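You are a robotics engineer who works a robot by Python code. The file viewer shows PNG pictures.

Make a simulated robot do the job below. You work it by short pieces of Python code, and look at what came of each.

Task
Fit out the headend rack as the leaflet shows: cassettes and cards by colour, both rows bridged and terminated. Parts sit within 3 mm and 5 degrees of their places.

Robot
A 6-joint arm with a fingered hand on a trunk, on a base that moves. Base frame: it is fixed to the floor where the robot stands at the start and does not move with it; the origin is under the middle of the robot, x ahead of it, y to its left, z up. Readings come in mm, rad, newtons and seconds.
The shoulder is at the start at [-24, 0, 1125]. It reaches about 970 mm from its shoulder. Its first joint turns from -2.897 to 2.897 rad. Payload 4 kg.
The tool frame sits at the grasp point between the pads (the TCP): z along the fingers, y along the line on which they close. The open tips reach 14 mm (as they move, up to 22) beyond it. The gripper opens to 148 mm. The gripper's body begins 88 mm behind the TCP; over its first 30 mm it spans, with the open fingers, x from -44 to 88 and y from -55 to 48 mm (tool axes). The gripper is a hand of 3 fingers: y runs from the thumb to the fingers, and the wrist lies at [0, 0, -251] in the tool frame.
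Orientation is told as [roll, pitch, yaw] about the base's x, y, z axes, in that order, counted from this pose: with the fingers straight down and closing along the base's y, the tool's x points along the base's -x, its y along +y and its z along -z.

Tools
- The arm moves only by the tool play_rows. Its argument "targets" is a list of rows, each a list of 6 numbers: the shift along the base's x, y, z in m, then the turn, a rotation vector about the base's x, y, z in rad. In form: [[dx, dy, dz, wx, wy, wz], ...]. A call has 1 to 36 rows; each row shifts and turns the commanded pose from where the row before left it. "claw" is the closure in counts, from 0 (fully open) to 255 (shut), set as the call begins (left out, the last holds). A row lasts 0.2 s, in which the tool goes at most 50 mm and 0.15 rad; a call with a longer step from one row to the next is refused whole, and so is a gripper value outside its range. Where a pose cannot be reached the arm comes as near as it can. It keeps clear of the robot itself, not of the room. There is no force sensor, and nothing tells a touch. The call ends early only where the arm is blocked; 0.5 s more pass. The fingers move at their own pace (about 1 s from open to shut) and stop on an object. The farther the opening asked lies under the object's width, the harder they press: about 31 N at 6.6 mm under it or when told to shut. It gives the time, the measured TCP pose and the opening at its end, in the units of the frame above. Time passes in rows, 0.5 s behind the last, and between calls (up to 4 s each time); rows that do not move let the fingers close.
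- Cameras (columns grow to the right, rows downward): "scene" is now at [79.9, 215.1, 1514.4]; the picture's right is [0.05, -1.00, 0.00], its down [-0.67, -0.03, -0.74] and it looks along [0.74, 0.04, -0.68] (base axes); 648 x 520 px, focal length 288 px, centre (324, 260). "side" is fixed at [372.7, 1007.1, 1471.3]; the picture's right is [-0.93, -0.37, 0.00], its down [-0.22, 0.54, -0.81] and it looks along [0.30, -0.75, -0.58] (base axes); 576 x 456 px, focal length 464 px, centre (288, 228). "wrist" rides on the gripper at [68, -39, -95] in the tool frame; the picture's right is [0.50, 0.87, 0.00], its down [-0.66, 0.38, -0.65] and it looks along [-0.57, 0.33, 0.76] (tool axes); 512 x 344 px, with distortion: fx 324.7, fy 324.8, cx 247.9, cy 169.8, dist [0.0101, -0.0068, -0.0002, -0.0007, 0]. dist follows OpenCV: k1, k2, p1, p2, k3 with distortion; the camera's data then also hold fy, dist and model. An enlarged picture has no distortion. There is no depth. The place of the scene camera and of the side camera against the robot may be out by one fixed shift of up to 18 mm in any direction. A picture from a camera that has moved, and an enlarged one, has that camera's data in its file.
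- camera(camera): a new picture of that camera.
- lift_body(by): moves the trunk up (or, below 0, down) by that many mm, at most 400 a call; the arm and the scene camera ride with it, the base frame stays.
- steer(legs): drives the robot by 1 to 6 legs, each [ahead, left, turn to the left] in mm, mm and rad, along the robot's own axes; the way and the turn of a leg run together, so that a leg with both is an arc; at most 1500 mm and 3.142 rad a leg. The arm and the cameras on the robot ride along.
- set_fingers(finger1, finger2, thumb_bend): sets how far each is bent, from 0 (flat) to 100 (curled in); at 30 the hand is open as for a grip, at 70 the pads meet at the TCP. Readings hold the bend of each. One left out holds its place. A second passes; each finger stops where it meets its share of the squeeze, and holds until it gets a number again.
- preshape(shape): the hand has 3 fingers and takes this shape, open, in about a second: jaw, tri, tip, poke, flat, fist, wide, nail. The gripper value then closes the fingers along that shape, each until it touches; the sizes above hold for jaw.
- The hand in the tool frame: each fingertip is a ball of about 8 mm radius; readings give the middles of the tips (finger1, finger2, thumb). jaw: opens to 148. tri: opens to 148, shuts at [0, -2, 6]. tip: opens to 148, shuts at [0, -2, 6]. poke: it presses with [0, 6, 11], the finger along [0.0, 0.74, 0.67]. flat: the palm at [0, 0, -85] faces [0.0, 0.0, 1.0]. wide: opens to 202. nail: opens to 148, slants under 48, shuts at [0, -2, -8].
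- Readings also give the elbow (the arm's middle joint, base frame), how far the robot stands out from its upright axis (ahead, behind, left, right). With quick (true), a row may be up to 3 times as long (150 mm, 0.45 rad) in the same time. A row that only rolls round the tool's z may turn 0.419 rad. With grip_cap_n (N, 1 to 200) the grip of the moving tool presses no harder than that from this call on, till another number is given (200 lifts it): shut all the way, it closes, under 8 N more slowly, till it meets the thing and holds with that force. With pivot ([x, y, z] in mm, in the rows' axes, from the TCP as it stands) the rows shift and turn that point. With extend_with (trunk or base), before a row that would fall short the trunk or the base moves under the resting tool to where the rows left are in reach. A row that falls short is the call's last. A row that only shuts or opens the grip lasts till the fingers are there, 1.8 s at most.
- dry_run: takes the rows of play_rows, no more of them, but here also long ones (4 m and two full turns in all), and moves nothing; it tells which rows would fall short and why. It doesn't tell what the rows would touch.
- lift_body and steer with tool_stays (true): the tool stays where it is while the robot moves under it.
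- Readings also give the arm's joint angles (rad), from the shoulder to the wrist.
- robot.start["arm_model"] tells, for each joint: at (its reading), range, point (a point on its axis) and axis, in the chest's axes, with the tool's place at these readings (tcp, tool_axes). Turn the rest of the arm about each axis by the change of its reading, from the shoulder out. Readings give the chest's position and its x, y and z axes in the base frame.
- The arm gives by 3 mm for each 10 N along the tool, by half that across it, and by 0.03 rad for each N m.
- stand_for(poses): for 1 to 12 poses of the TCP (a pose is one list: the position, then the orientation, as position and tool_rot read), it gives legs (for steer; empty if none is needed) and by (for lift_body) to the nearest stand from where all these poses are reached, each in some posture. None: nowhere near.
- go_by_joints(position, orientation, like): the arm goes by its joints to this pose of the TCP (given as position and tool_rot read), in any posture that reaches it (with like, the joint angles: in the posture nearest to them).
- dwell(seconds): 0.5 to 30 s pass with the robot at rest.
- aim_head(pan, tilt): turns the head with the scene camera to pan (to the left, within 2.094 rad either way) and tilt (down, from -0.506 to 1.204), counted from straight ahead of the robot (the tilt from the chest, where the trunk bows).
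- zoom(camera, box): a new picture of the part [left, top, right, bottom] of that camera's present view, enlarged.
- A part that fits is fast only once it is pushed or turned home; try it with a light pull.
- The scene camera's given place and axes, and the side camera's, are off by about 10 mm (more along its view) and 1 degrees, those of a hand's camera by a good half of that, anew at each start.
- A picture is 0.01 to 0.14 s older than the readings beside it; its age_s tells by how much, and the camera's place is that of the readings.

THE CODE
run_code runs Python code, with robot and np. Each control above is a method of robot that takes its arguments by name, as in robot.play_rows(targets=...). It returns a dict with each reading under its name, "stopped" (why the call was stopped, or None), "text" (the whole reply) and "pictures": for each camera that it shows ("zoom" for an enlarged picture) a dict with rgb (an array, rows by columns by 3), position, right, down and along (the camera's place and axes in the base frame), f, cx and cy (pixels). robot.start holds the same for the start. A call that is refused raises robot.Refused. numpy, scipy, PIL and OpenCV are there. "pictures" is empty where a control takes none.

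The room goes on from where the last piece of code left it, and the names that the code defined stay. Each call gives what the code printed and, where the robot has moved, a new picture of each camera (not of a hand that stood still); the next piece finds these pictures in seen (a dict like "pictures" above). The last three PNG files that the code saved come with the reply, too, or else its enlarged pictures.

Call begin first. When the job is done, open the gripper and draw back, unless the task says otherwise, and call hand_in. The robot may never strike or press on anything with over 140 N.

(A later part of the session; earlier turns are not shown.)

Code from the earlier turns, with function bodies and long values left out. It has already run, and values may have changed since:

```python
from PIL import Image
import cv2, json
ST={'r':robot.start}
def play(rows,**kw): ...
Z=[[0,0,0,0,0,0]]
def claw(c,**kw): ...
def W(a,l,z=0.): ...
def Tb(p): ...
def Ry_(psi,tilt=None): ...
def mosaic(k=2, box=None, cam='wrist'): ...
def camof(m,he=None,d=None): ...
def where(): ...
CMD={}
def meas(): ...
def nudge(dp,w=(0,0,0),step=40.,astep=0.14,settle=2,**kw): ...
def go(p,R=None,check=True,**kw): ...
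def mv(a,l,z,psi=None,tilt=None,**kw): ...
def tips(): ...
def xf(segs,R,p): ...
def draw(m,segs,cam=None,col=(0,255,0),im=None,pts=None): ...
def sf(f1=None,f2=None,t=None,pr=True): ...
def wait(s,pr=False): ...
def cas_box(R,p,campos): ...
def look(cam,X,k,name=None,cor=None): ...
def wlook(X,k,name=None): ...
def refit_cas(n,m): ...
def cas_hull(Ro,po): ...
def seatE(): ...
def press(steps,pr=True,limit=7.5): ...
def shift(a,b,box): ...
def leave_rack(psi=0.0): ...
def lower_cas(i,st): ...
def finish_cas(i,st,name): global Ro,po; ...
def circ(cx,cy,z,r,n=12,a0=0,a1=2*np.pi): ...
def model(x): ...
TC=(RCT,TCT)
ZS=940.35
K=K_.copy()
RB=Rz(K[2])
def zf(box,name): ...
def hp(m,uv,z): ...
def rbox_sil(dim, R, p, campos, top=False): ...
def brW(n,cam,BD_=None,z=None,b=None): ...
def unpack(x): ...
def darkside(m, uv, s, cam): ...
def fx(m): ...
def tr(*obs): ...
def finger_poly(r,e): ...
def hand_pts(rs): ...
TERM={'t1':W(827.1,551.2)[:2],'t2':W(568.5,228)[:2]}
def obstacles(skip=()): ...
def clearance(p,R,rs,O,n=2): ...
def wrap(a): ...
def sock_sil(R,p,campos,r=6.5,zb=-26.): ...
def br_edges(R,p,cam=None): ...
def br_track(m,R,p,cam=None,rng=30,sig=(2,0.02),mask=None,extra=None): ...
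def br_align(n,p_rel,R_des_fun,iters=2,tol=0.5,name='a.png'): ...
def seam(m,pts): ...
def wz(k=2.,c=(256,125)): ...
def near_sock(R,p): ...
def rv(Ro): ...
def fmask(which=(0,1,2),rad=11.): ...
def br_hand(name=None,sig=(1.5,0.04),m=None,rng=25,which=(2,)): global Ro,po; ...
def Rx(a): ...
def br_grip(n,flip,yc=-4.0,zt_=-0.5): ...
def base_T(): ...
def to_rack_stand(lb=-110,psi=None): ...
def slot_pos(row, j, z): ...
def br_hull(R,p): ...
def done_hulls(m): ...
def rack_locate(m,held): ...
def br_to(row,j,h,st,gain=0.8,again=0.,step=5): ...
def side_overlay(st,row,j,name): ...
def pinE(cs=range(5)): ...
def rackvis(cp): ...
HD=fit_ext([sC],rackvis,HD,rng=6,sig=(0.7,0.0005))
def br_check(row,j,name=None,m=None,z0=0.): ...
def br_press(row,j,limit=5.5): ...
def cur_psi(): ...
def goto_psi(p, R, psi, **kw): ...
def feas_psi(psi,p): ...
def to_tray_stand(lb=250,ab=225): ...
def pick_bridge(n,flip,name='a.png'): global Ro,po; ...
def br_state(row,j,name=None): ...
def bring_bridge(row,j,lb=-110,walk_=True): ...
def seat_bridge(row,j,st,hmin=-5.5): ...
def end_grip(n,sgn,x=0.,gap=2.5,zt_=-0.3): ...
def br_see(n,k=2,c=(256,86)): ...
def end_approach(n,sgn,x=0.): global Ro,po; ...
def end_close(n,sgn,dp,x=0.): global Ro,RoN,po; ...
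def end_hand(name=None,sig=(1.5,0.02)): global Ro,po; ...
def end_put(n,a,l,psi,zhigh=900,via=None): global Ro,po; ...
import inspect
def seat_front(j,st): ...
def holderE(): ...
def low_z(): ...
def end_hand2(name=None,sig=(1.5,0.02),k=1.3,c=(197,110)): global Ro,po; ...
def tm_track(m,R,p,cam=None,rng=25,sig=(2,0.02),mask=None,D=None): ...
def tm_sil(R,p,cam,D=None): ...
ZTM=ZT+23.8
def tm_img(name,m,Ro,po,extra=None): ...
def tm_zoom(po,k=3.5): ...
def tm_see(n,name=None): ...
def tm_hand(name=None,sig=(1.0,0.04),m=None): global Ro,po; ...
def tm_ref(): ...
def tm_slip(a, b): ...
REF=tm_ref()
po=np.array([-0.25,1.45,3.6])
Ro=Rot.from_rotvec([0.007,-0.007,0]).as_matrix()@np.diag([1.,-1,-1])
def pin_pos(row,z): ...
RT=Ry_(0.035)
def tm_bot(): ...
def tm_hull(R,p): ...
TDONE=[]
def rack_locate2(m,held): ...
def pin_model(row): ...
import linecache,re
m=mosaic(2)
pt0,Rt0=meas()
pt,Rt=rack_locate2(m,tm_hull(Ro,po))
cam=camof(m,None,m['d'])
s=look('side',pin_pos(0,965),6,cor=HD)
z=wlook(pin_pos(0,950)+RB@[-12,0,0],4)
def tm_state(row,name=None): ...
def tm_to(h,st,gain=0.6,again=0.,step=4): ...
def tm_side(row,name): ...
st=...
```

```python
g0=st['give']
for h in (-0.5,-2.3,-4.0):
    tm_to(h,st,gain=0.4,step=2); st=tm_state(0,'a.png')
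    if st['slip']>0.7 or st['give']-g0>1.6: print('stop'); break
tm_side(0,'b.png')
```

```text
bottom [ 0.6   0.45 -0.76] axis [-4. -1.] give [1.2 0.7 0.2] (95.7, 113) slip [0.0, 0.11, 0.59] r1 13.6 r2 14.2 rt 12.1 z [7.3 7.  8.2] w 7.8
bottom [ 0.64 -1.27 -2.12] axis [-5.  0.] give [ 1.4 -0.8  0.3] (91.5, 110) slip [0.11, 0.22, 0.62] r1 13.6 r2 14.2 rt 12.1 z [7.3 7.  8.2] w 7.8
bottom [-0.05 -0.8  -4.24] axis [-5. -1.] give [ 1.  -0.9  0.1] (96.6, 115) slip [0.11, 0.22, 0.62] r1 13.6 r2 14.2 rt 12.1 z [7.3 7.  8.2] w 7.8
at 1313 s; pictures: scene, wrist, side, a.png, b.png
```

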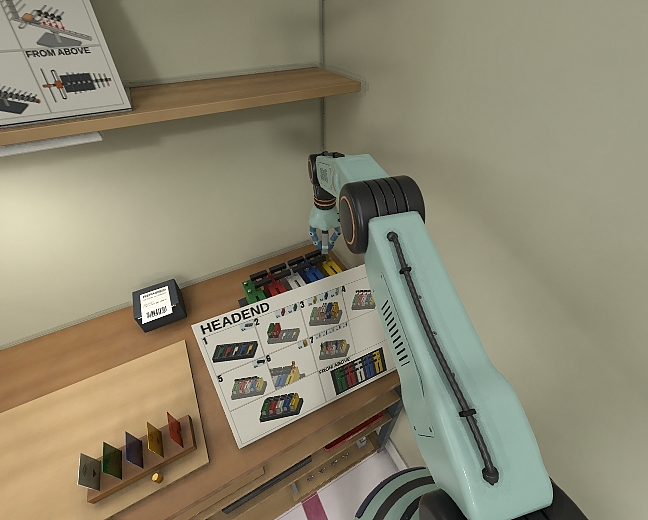

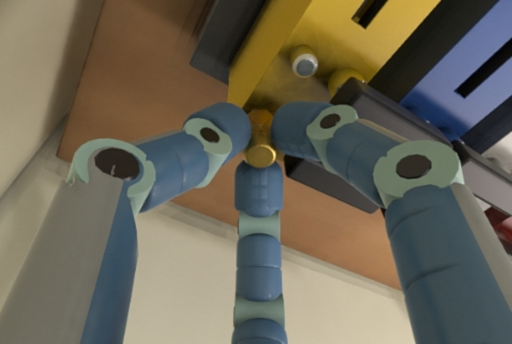

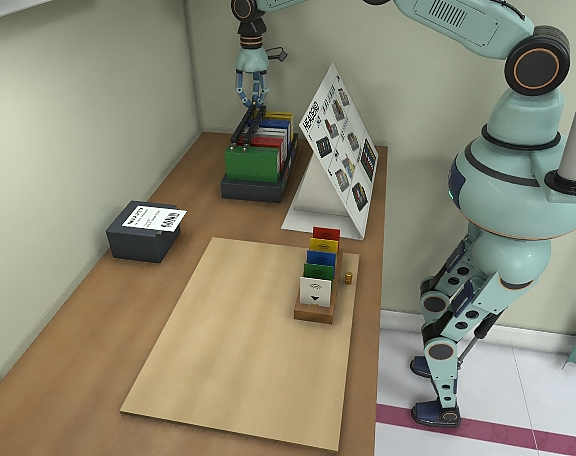

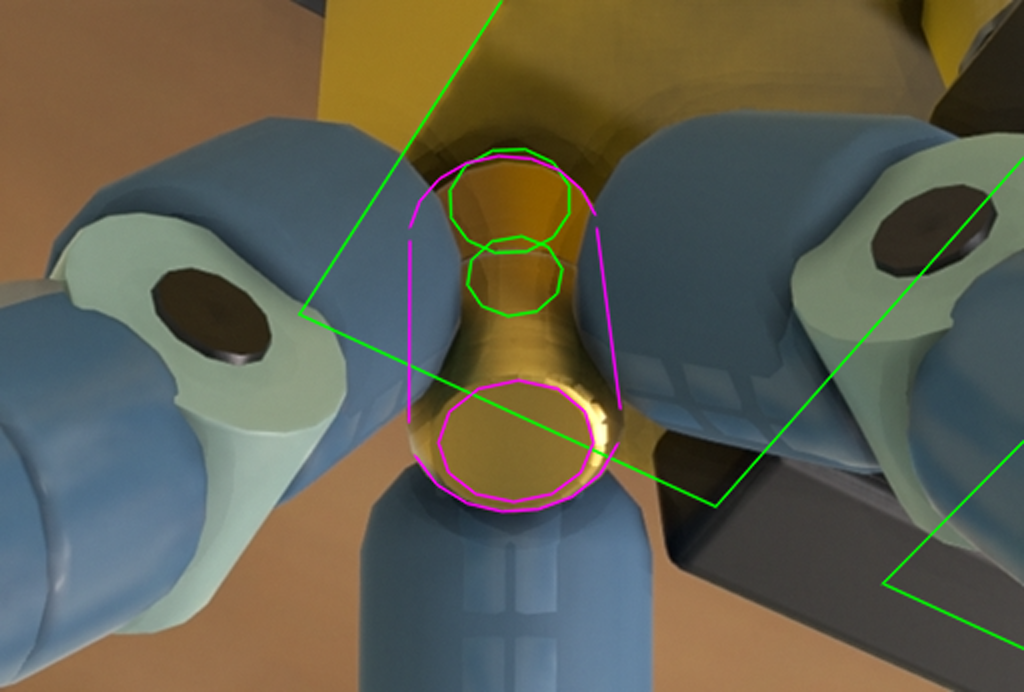

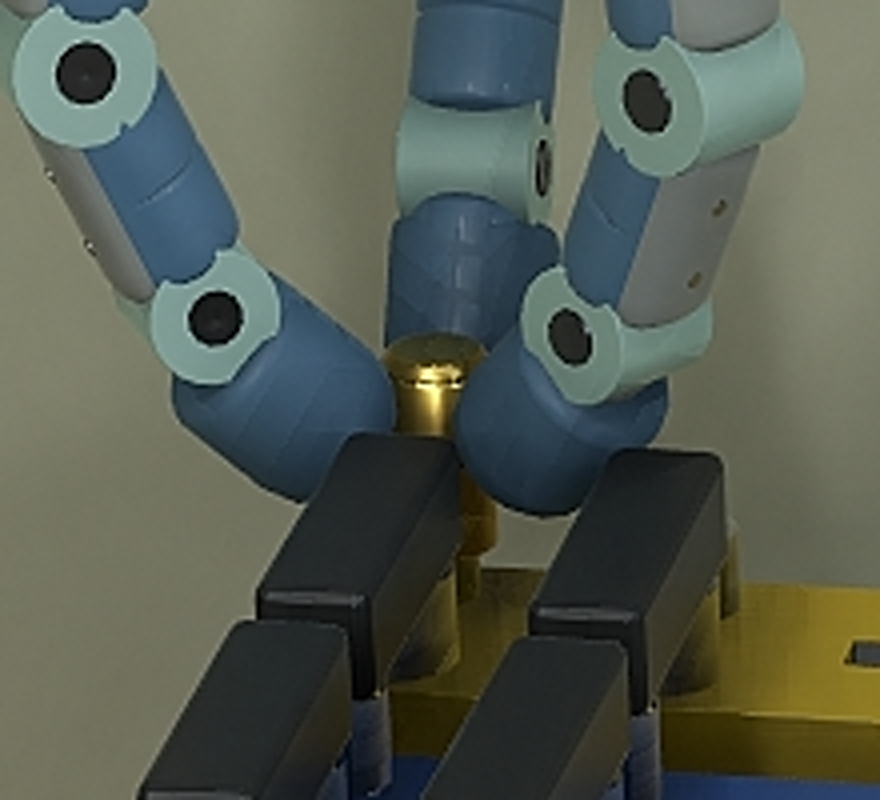

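```python
sf(66,66,64); wait(0.5); nudge([0,0,20],step=7,settle=3)
def tm_check(row,name=None):
    m=mosaic(2); pt,Rt=meas(); c=pin_pos(row,ZS+23.8); pt,Rt=rack_locate2(m,(tm_hull(np.eye(3),c)-pt)@Rt)
    z=wlook(c-[0,0,10],4); cz=camof(z,None,m['d'])
    R1,p1=tm_track(z,np.eye(3),c,cz,sig=([0.5,0.5,1.5],[0.03,0.03,1e-4]),mask=fmask((0,1,2),9.5),rng=25)
    print('terminator',row,(RB.T@(p1-c)).round(2),'axis',(RB.T@R1[:,2]*1000).round(0)[:2],z['score'])
    if name: Image.fromarray(cv2.resize(draw(z,xf(tm_sil(np.eye(3),c,cz),np.eye(3),c)+seatE(),cz),None,fx=2,fy=2,interpolation=cv2.INTER_CUBIC)).save(name)
    return pt,Rt,R1,p1
tm_check(0,'a.png'); tm_side(0,'b.png')
```

```text
sf 66 66 64 [[14.9, 8.2, 6.1], [-13.1, 8.0, 6.4], [0.2, -17.7, 5.8]] [66.0, 66.0, 64.0] 14.4
terminator 0 [-1.38 -0.95  2.93] axis [-36. -27.] (85.6, 134)
at 1316 s; pictures: scene, wrist, side, a.png, b.png
```

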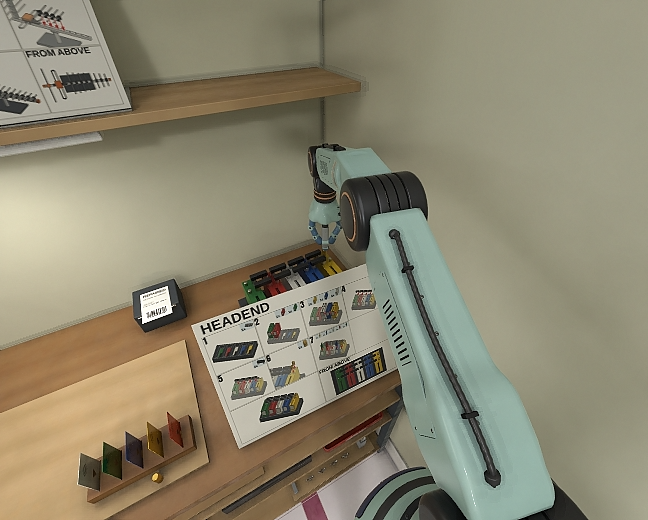

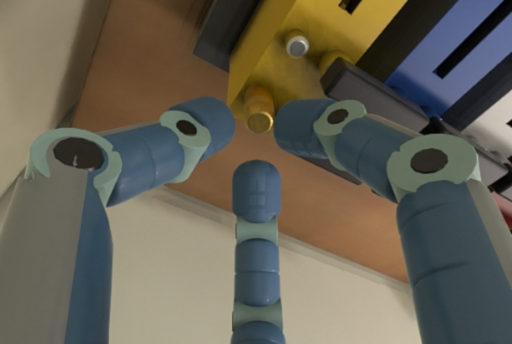

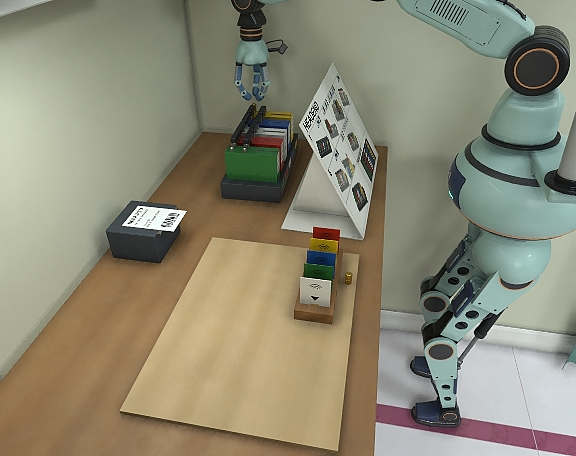

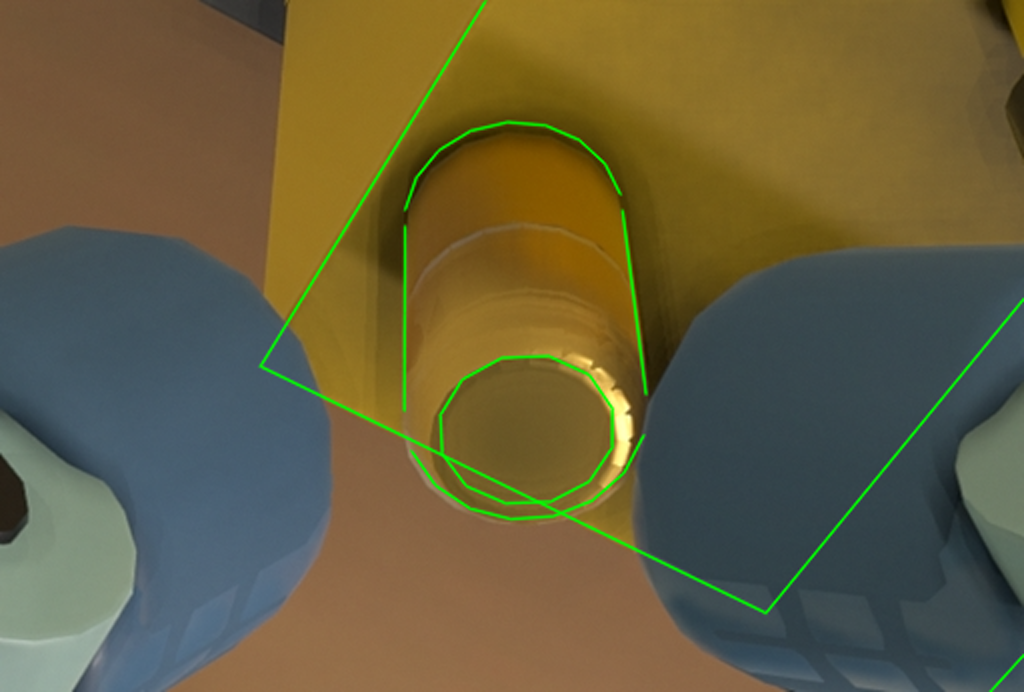

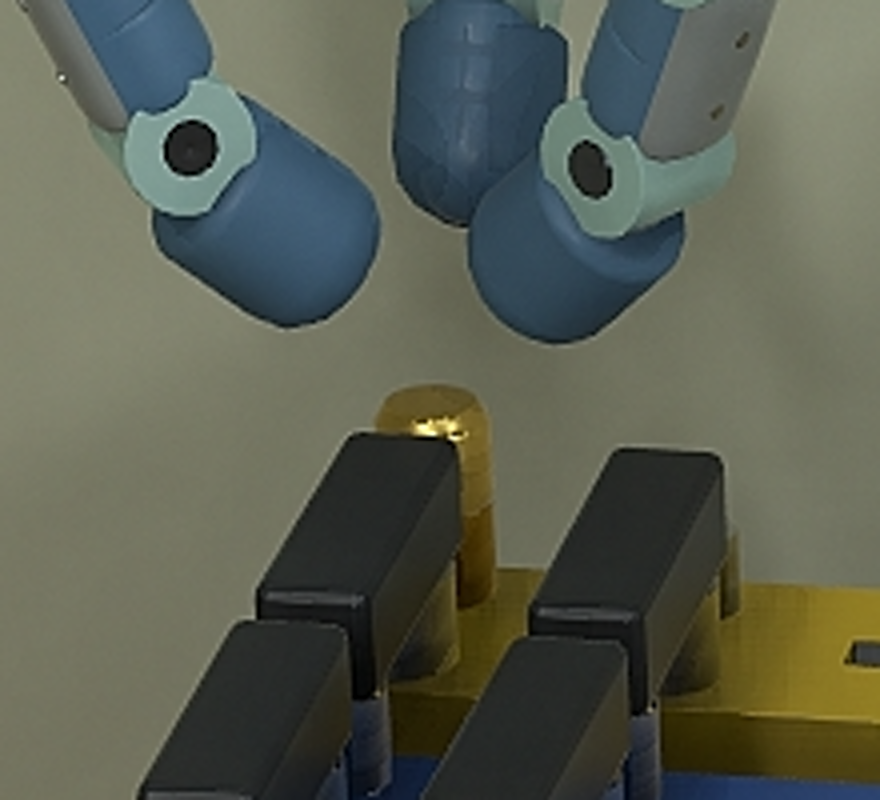

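```python
def tm_press(row,limit=5.5):
    c=pin_pos(row,ZS+24)
    go(c+[0,0,32],RT,step=10); claw(250); play(Z*5)
    go(c+[0,0,22],RT,step=6,settle=3)
    for k in range(2):
        m=mosaic(2); pt,Rt=meas(); pt,Rt=rack_locate2(m,(tm_hull(np.eye(3),c)-pt)@Rt); t=np.array(ST['r']['fingertips']).mean(0)
        e=c-(pt+Rt@[t[0],t[1],17]); print('off',(RB.T@e).round(1),m['score'])
        if np.abs(e[:2]).max()<0.8: break
        nudge(np.r_[e[:2]*0.7,0],settle=3)
    g=press([4,3,2,2,2,2,2],limit=limit); tm_side(row,'c.png')
    go(c+[0,0,36],RT,step=8,settle=2)
tm_press(0); claw(190); play(Z*3); tm_check(0,'a.png'); tm_side(0,'b.png')
```

```text
off [-1.1  0.5 -5.1] (97.7, 115)
off [-0.2 -0.1 -5.2] (99.9, 118)
cmd z 982.4 tcp 984.5 give 2.1 tips z [6.4 6.6 5.8] xy [0.1 0.1]
cmd z 979.4 tcp 981.2 give 1.9 tips z [6.4 6.6 5.8] xy [-0.   0.2]
cmd z 977.4 tcp 979.3 give 2.0 tips z [6.4 5.3 5.8] xy [0.2 0.4]
cmd z 975.4 tcp 977.7 give 2.4 tips z [6.2 6.3 5.8] xy [-0.4 -0.2]
cmd z 973.4 tcp 976.0 give 2.6 tips z [6.2 6.3 6.2] xy [-0.3 -0.7]
cmd z 971.4 tcp 976.7 give 5.3 tips z [6.2 5.  5.3] xy [ 0.1 -1.4]
cmd z 969.4 tcp 976.3 give 6.9 tips z [6.2 7.  5. ] xy [ 0.1 -1.2]
terminator 0 [-0.16 -0.14  0.74] axis [-10.  -2.] (91.7, 130)
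at 1332 s; pictures: scene, wrist, side, c.png, a.png, b.png
```

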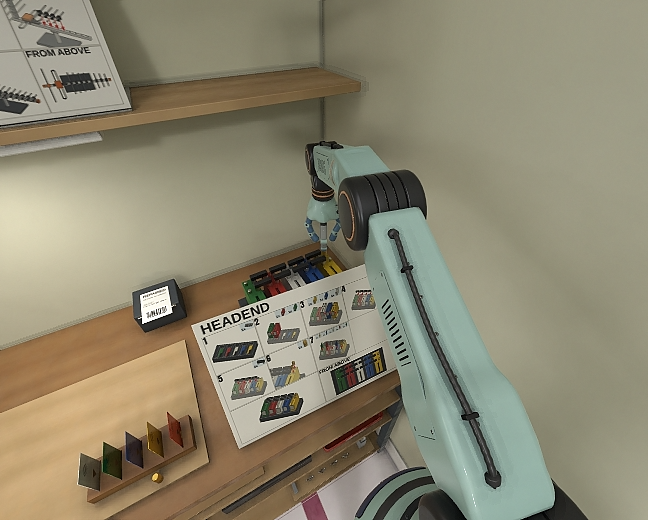

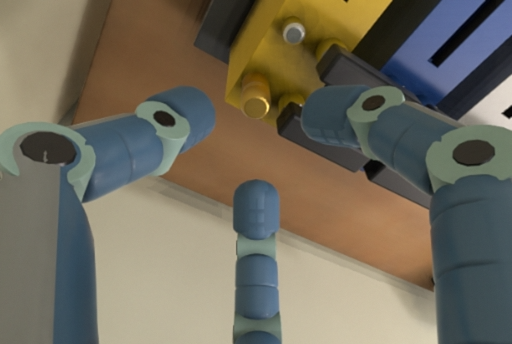

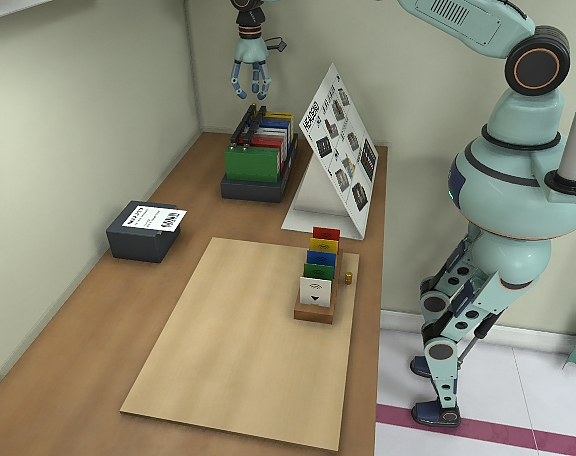

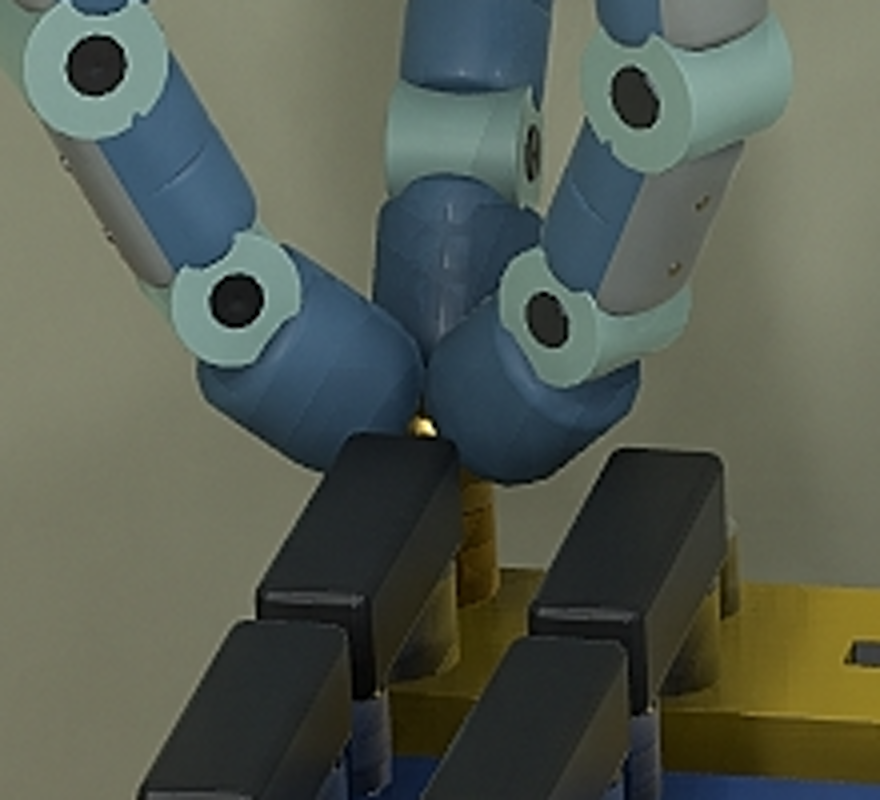

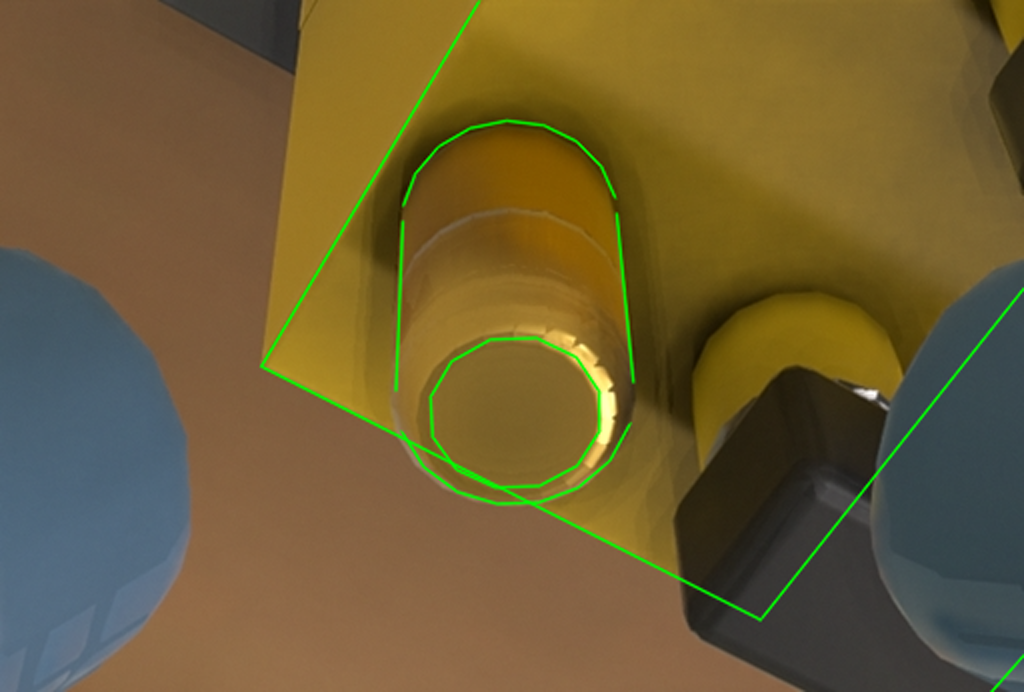

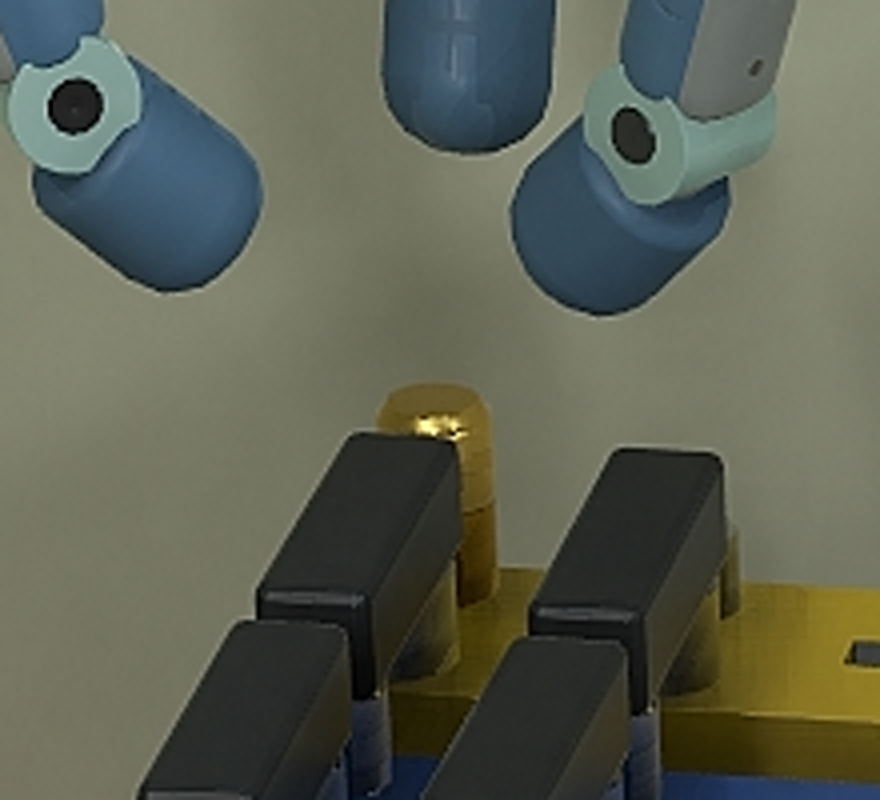

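```python
def tm_pull(row):
    c=pin_pos(row,ZS+23.8); sf(64.5,64.5,63,pr=False)
    go(c+[0,-0.5,14],RT,step=8,settle=3)
    m=mosaic(2); pt,Rt=meas(); pt,Rt=rack_locate2(m,(tm_hull(np.eye(3),c)-pt)@Rt); e=c+RB@[0,-0.6,2.0]-pt
    nudge(np.r_[e[:2]*0.7,e[2]],step=4,settle=3)
    m=mosaic(2); pt,Rt=meas(); pt,Rt=rack_locate2(m,(tm_hull(np.eye(3),c)-pt)@Rt); print('tcp rel top',(RB.T@(pt-c)).round(1))
    s0=look('side',pin_pos(row,965),6,cor=HD)
    sf(66.5,66.5,66.5); sf(70,70,70); wait(0.5); p0=meas()[0]
    ims=[]
    for k in range(2):
        nudge([0,0,2.5],step=1.5,settle=2); print('tcp rose',(meas()[0]-p0).round(1),tips())
    s1=look('side',pin_pos(row,965),6,cor=HD)
    sf(65,65,63); nudge([0,0,22],step=7,settle=3)
    s2=look('side',pin_pos(row,965),6,cor=HD)
    Image.fromarray(cv2.resize(np.hstack([s['rgb'][190:310,245:345] for s in (s0,s1,s2)]),None,fx=5,fy=5,interpolation=cv2.INTER_CUBIC)).save('c.png')
tm_pull(0); tm_check(0,'a.png')
```

```text
tcp rel top [-0.2 -1.3  5.2]
sf 66.5 66.5 66.5 [[13.7, 6.7, 3.6], [-13.2, 7.8, 5.5], [-0.7, -15.1, 6.2]] [68.0, 66.0, 66.0] 10.7
sf 70 70 70 [[12.2, 6.7, 3.5], [-12.8, 7.9, 8.2], [0.0, -11.6, 8.6]] [69.0, 66.0, 70.0] 6.9
tcp rose [-0.1 -1.4 -0.5] r1 13.6 r2 15.0 rt 10.3 z [2.5 8.2 5.5] w 6.3
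tcp rose [-0.2 -0.9  0.3] r1 14.2 r2 15.0 rt 10.0 z [3.2 8.2 6.9] w 6.9
sf 65 65 63 [[15.2, 9.5, 2.6], [-17.0, 9.8, 6.9], [0.0, -17.8, 5.7]] [66.0, 64.0, 65.0] 16.9
terminator 0 [ 0.03 -0.18  0.51] axis [-8. -1.] (86.2, 133)
at 1345 s; pictures: scene, wrist, side, c.png, a.png
```

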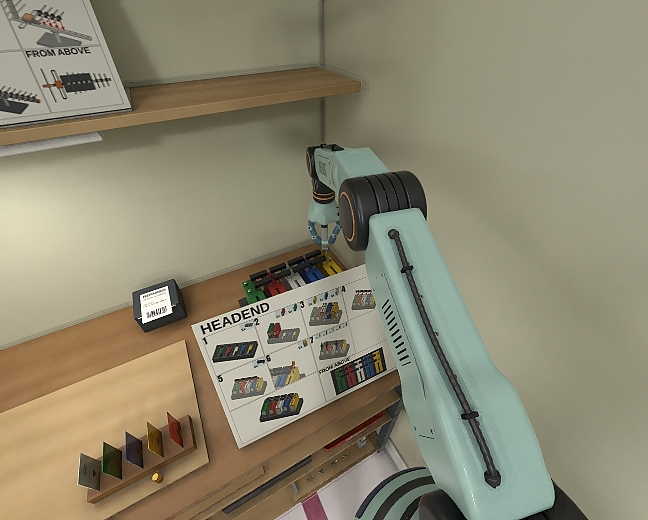

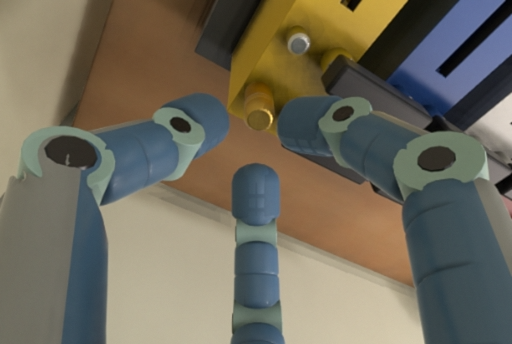

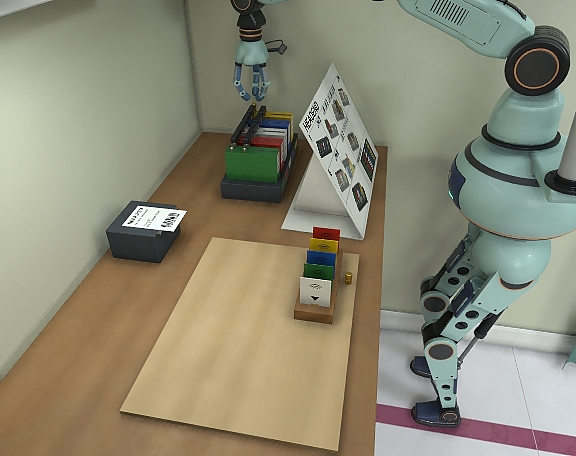

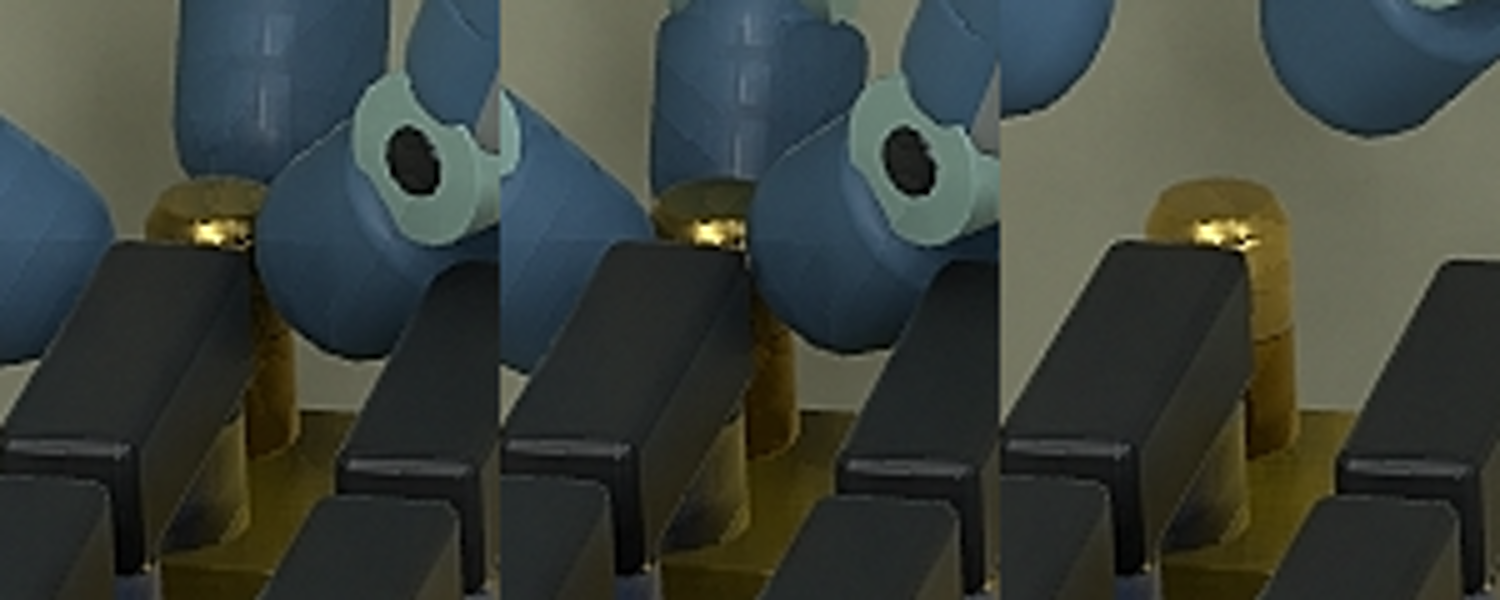

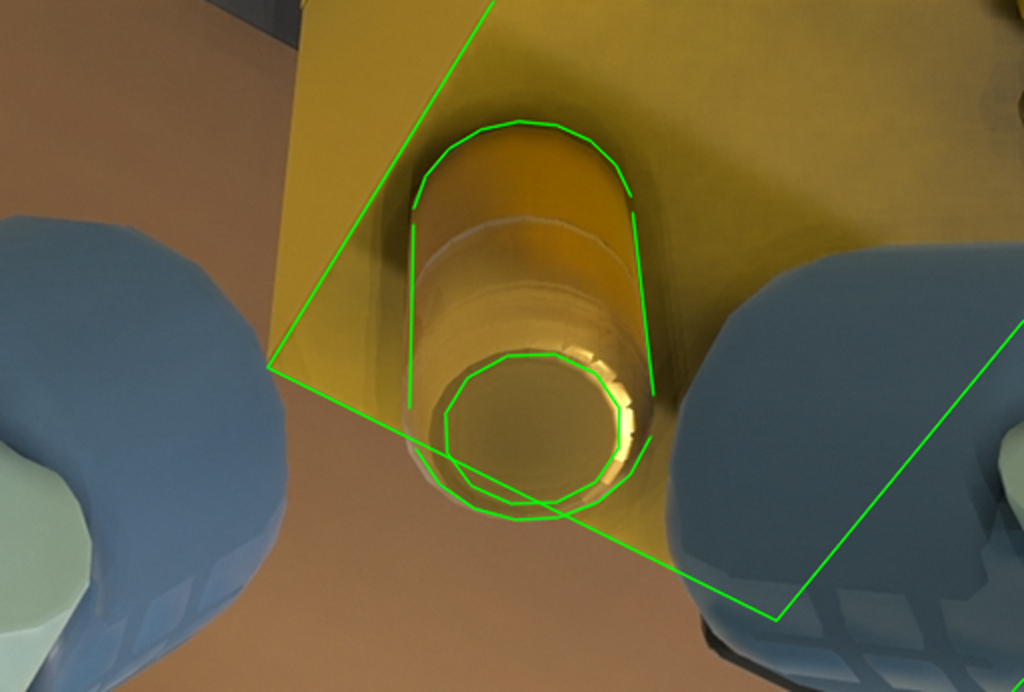

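```python
row=0; c=pin_pos(row,ZS+23.8)
claw(200); play(Z*2); sf(66.3,66.3,64.5); wait(0.5)
def tm_rel(row):
    c=pin_pos(row,ZS+23.8); m=mosaic(2); pt,Rt=meas(); pt,Rt=rack_locate2(m,(tm_hull(np.eye(3),c)-pt)@Rt); e=RB.T@(pt-c)
    print('tcp rel top',e.round(1),'give',(RB.T@(pt-CMD['p'])).round(1),tips()); return e
go(c+RB@[0,-0.8,16],RT,step=8,settle=3); e=tm_rel(row)
for h in (9,5.5,3.0):
    nudge(RB@np.r_[(np.array([0.3,-0.9])-e[:2])*0.6,h-e[2]],step=3,settle=3); e=tm_rel(row)
tm_side(0,'b.png'); z=wlook(c,3.5,'a.png')
```

```text
sf 66.3 66.3 64.5 [[15.8, 8.3, 6.3], [-15.8, 9.0, 6.4], [0.3, -19.1, 5.8]] [65.0, 65.0, 64.0] 17.1
tcp rel top [-0.  -1.6 16.9] give [-0.  -0.8  0.9] r1 15.8 r2 14.6 rt 19.1 z [6.6 6.5 5.8] w 15.1
tcp rel top [ 0.1 -0.   8.2] give [-0.1  0.3  0.1] r1 14.9 r2 14.6 rt 19.1 z [6.2 6.5 5.8] w 15.1
tcp rel top [ 1.1 -0.6  6.2] give [0.7 0.3 0.8] r1 14.9 r2 14.6 rt 19.1 z [6.2 6.5 5.8] w 14.9
tcp rel top [-0.5 -0.8  4.9] give [-0.3  0.3  2.7] r1 13.1 r2 15.6 rt 19.1 z [3.9 6.  5.8] w 13.8
at 1354 s; pictures: scene, wrist, side, b.png, a.png
```

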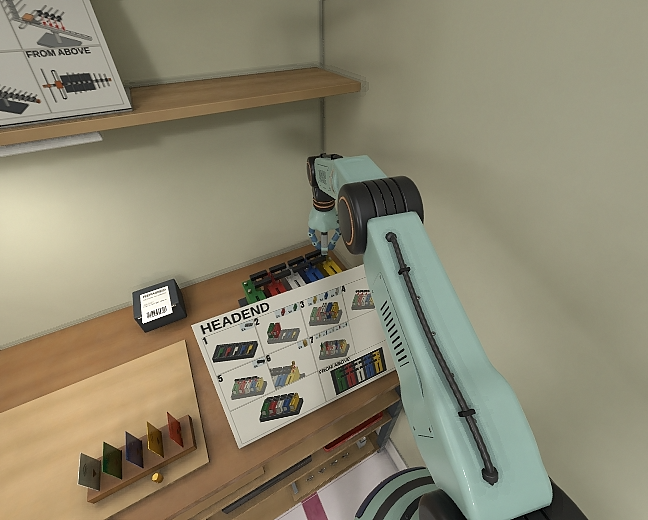

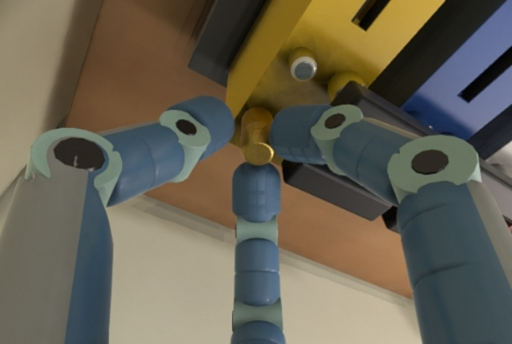

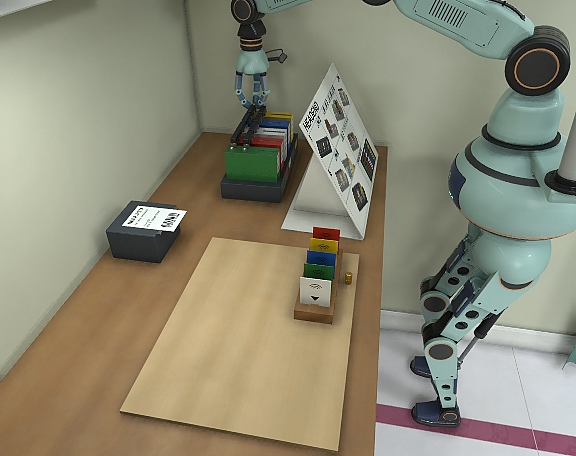

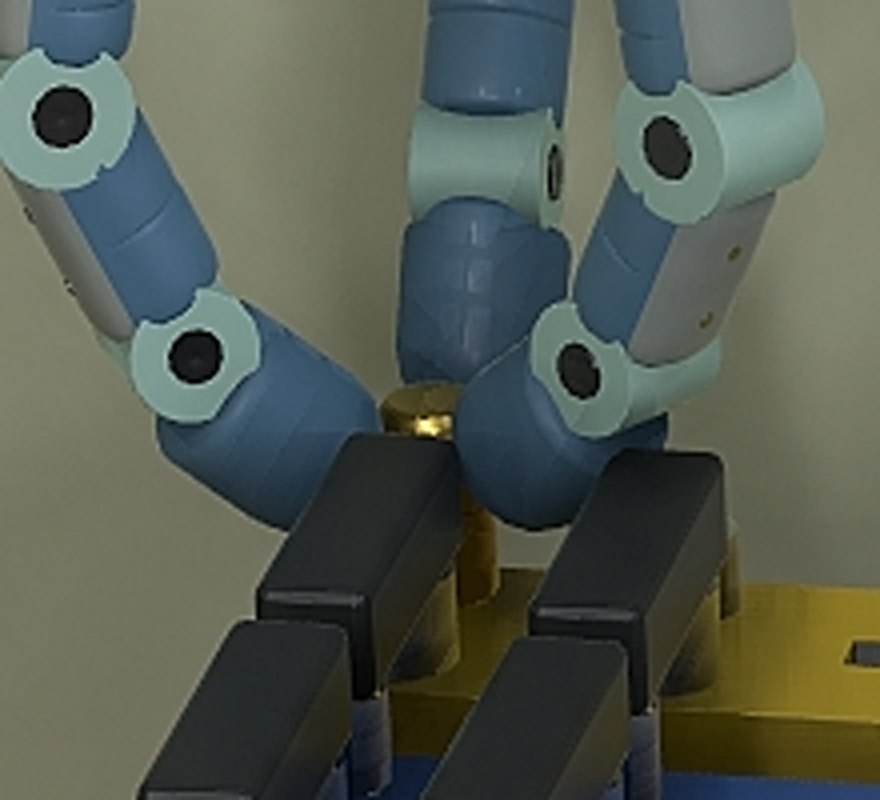

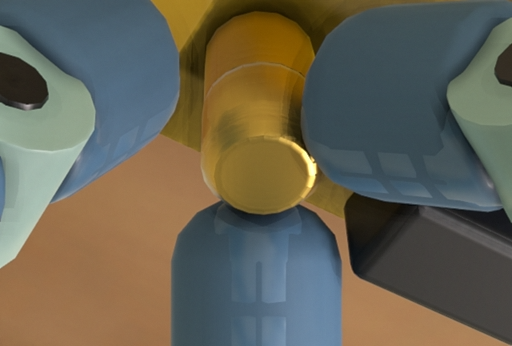

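```python
nudge([0,0,26],step=7,settle=2)
def tm_press(row,limit=6.0,oy=-4.5):
    c=pin_pos(row,ZS+23.8); o=RB@[0,oy,0]
    go(c+o+[0,0,32],RT,step=10); claw(250); play(Z*5)
    go(c+o+[0,0,22],RT,step=6,settle=3)
    for k in range(2):
        e=tm_rel(row); t=np.array(ST['r']['fingertips'])[:2].mean(0); d_=np.array([t[0],oy,0])-e*[1,1,0]
        if np.abs(d_).max()<0.8: break
        nudge(RB@d_*0.7,settle=3)
    g0=meas()[0][2]-CMD['p'][2]
    g=press([4,3,2,2,2,2,1.5],limit=limit+g0-1); tm_rel(row); tm_side(row,'c.png')
    go(c+o+[0,0,36],RT,step=8,settle=2)
tm_press(0); claw(190); play(Z*3); tm_check(0,'a.png')
```

```text
tcp rel top [ 0.2 -5.2 23. ] give [ 0.2 -0.7  1. ] r1 7.2 r2 6.2 rt 8.4 z [3.3 4.1 3.8] w 5.7
cmd z 982.1 tcp 982.2 give 0.0 tips z [3.3 4.1 3.8] xy [-0.8 -0.1]
cmd z 979.1 tcp 980.3 give 1.1 tips z [3.3 4.1 4.3] xy [-0.4  0.8]
cmd z 977.1 tcp 980.2 give 3.1 tips z [3.3 4.1 4.2] xy [-0.4  0.6]
cmd z 975.1 tcp 980.2 give 5.0 tips z [3.3 4.1 4.2] xy [-0.4  0.5]
cmd z 973.1 tcp 979.7 give 6.6 tips z [3.7 4.1 4.2] xy [-1.1  1. ]
tcp rel top [ 0.4 -3.5 15. ] give [0.4 1.  6. ] r1 6.7 r2 6.2 rt 7.8 z [3.7 4.1 4.2] w 6.4
terminator 0 [-0.02 -0.22  0.54] axis [-10.  -0.] (88.3, 130)
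at 1369 s; pictures: scene, wrist, side, c.png, a.png
```

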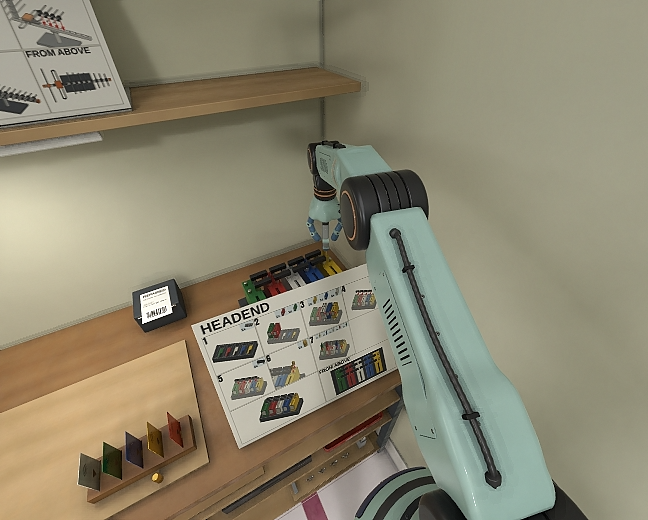

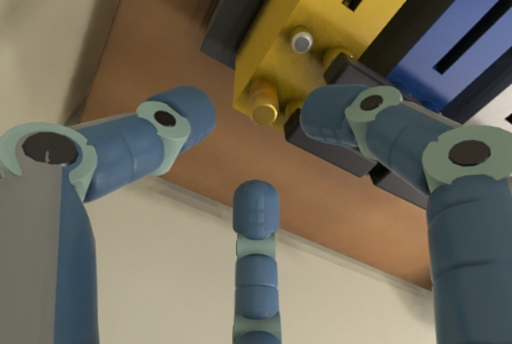

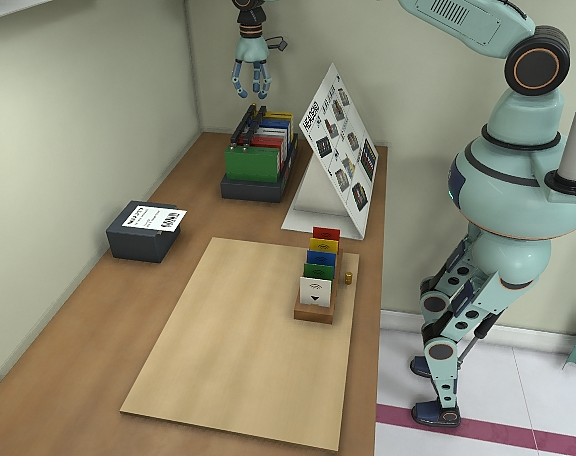

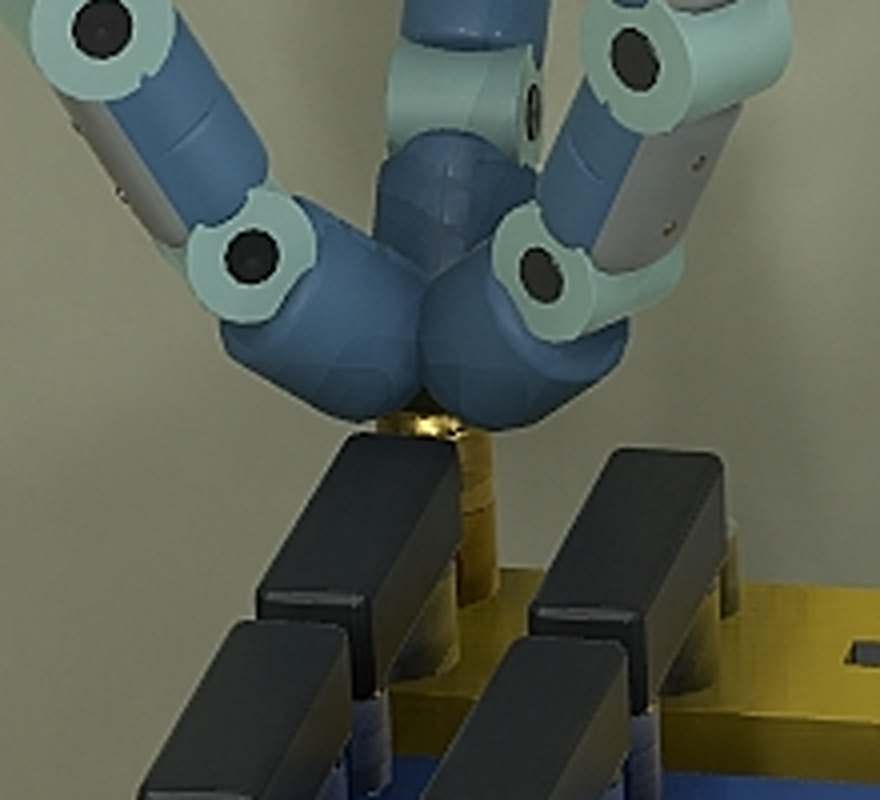

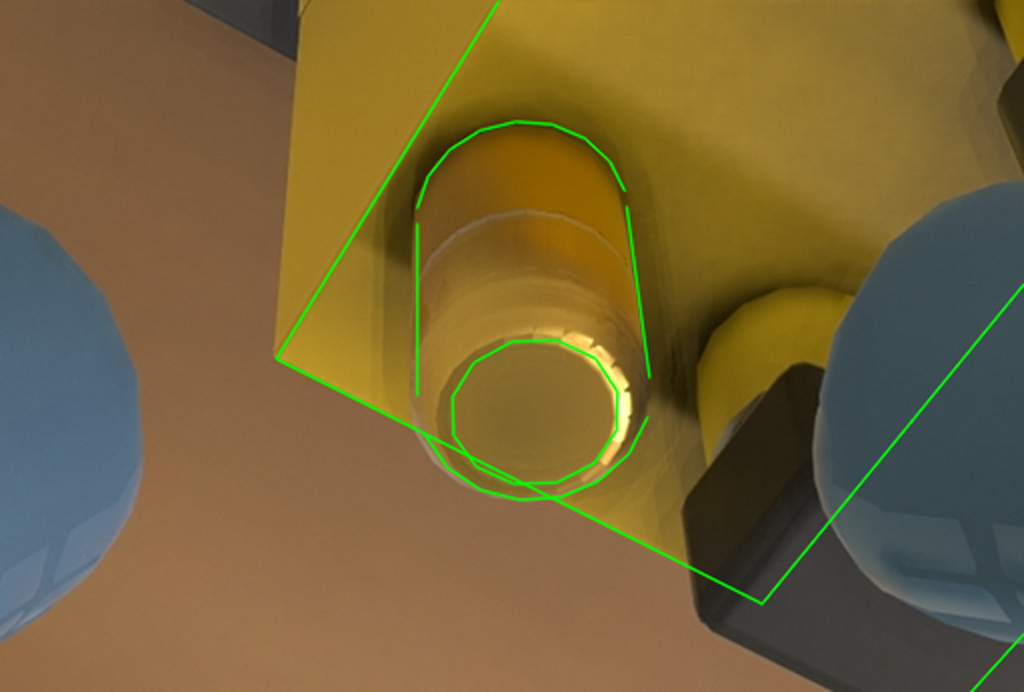

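```python
TDONE.append(0)
to_tray_stand(lb=230,ab=150)
t=TERM['t2']
for psi in (-2.0,-1.8,-1.7,-1.57,-1.45,-1.3,-1.1,0.52,-3.66):
    print(psi,[clearance(np.r_[t,ZTM+dz],Ry_(psi),[r_,r_,r_],obstacles(['t2']),3) for r_,dz in ((17,1.5),(13,1.5))])
print([min(clearance(np.r_[t,ZTM+dz],Ry_(-1.57),[17,17,19],obstacles(['t2']),1)) for dz in range(0,90,8)])
```

```text
base [151.659 241.219] 0.176 t 1379.0
-2.0 [[(-11.0, 'card_blue'), (-8.1, 'holder'), (10.8, 'card_red')], [(-11.2, 'card_blue'), (-5.6, 'holder'), (11.9, 'card_red')]]
-1.8 [[(-6.1, 'card_blue'), (-5.9, 'holder'), (1.9, 'card_red')], [(-6.1, 'card_blue'), (-3.4, 'holder'), (4.3, 'card_red')]]
-1.7 [[(-4.4, 'holder'), (-2.6, 'card_blue'), (-1.1, 'card_red')], [(-2.6, 'card_blue'), (-2.1, 'holder'), (2.0, 'card_red')]]
-1.57 [[(-2.1, 'holder'), (-1.6, 'card_red'), (1.8, 'card_blue')], [(-0.2, 'holder'), (1.7, 'card_red'), (1.8, 'card_blue')]]
-1.45 [[(-4.2, 'holder'), (0.9, 'card_yellow'), (1.5, 'card_red')], [(-1.9, 'holder'), (1.0, 'card_yellow'), (4.2, 'card_red')]]
-1.3 [[(-6.5, 'holder'), (-3.6, 'card_yellow'), (6.0, 'card_green')], [(-3.9, 'holder'), (-3.7, 'card_yellow'), (8.7, 'card_green')]]
-1.1 [[(-10.1, 'card_yellow'), (-8.6, 'holder'), (14.1, 'card_green')], [(-9.7, 'card_yellow'), (-6.0, 'holder'), (15.5, 'card_blue')]]
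0.52 [[(-2.2, 'holder'), (-1.6, 'card_red'), (1.7, 'card_blue')], [(-0.2, 'holder'), (1.7, 'card_blue'), (1.7, 'card_red')]]
-3.66 [[(-2.2, 'holder'), (-1.5, 'card_red'), (1.9, 'card_blue')], [(-0.2, 'holder'), (1.8, 'card_red'), (2.0, 'card_blue')]]
[(-2.4, 'holder'), (-1.6, 'card_red'), (-1.6, 'card_red'), (-1.6, 'card_red'), (0.9, 'card_red'), (1.8, 'card_blue'), (1.9, 'card_blue'), (3.2, 'card_blue'), (5.1, 'card_blue'), (7.0, 'card_yellow'), (9.5, 'card_yellow'), (14.4, 'card_yellow')]
at 1380 s; pictures: scene, wrist, side
```

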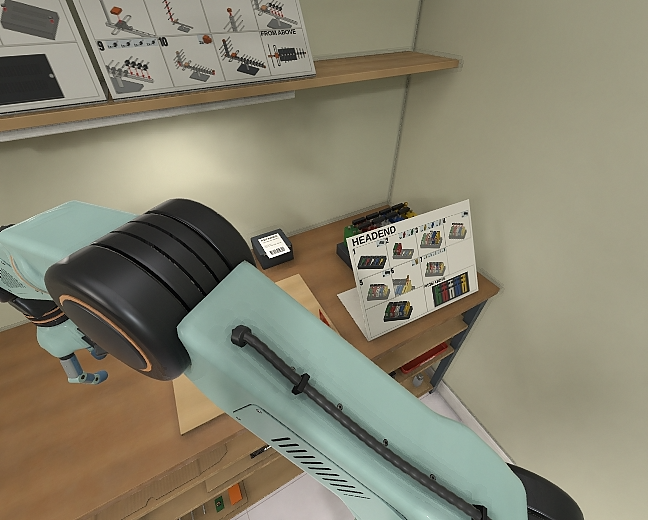

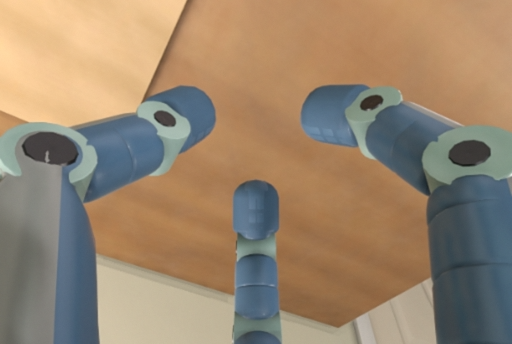

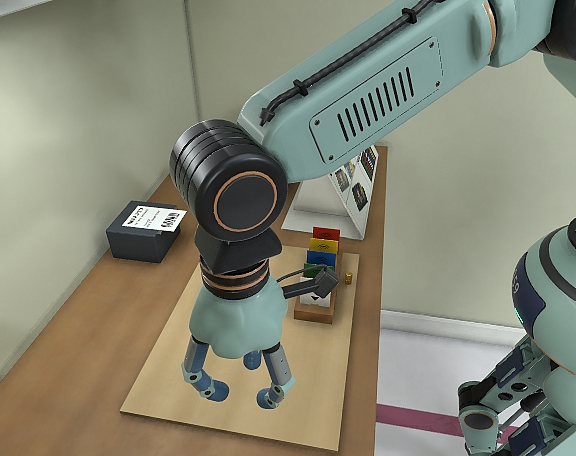

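```python
def t2_pose(psi,tl,da=0.,dz=0.):
    R=Ry_(psi,[0,-tl,0]); return np.r_[TERM['t2'],ZTM-5.2+dz]+W(da,0,0)-R@[0,0,6],R
for tl in (0.08,0.12,0.16):
  for psi in (-1.57,-1.52):
    print(tl,psi,[clearance(*t2_pose(psi,tl,da),[r_,r_,r_],obstacles(['t2']),2) for r_,da in ((17,-2),(13,0))], min(clearance(*t2_pose(psi,tl,-2,dz),[17,17,21],obstacles(['t2','holder']),1) for dz in range(0,90,6)))
sf(64.5,64.5,62)
p,R=t2_pose(-1.57,0.12,-2,0)
mv(560,330,1000,-1.0,step=35); go(p+[0,0,110]+W(-15,0,0),R,step=25); go(p+[0,0,45]+W(-8,0,0),R,step=15,settle=4)
m,pt,Rt,R1,p1=tm_see('t2','a.png'); print(Tb(np.r_[TERM['t2'],0]))
m=mosaic(2); Image.fromarray(draw(m,holderE())).save('b.png'); where()
```

```text
0.08 -1.57 [[(0.4, 'holder'), (1.0, 'card_red')], [(0.4, 'holder'), (3.2, 'card_red')]] [(1.0, 'card_red')]
0.08 -1.52 [[(-0.5, 'holder'), (0.9, 'card_red')], [(-0.4, 'holder'), (3.5, 'card_red')]] [(0.9, 'card_red')]
0.12 -1.57 [[(0.8, 'holder'), (2.3, 'card_red')], [(0.7, 'holder'), (4.3, 'card_red')]] [(2.3, 'card_red')]
0.12 -1.52 [[(-0.1, 'holder'), (1.9, 'card_red')], [(-0.0, 'holder'), (4.3, 'card_red')]] [(1.9, 'card_red')]
0.16 -1.57 [[(1.0, 'holder'), (3.7, 'card_red')], [(1.0, 'holder'), (5.6, 'card_red')]] [(3.7, 'card_red')]
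0.16 -1.52 [[(0.2, 'holder'), (3.1, 'card_red')], [(0.3, 'holder'), (5.3, 'card_red')]] [(3.1, 'card_red')]
sf 64.5 64.5 62 [[17.7, 10.3, 6.1], [-17.5, 10.6, 6.2], [0.1, -23.0, 5.9]] [63.0, 63.0, 62.0] 23.1
t2 moved [ 0.29 -1.18] z 851.0 in tool [-0.74  5.4  47.36] (79.1, 106)
[568.569 226.782   0.   ]
T [558.6 226.9 897.4] rpy [ 0.116 -0.001 -1.57 ] w 21.8 q [0.03, 0.511, 0.0, 2.241, 0.033, 0.206, -0.068] t 1387.7
at 1388 s; pictures: scene, wrist, side, a.png, b.png
```

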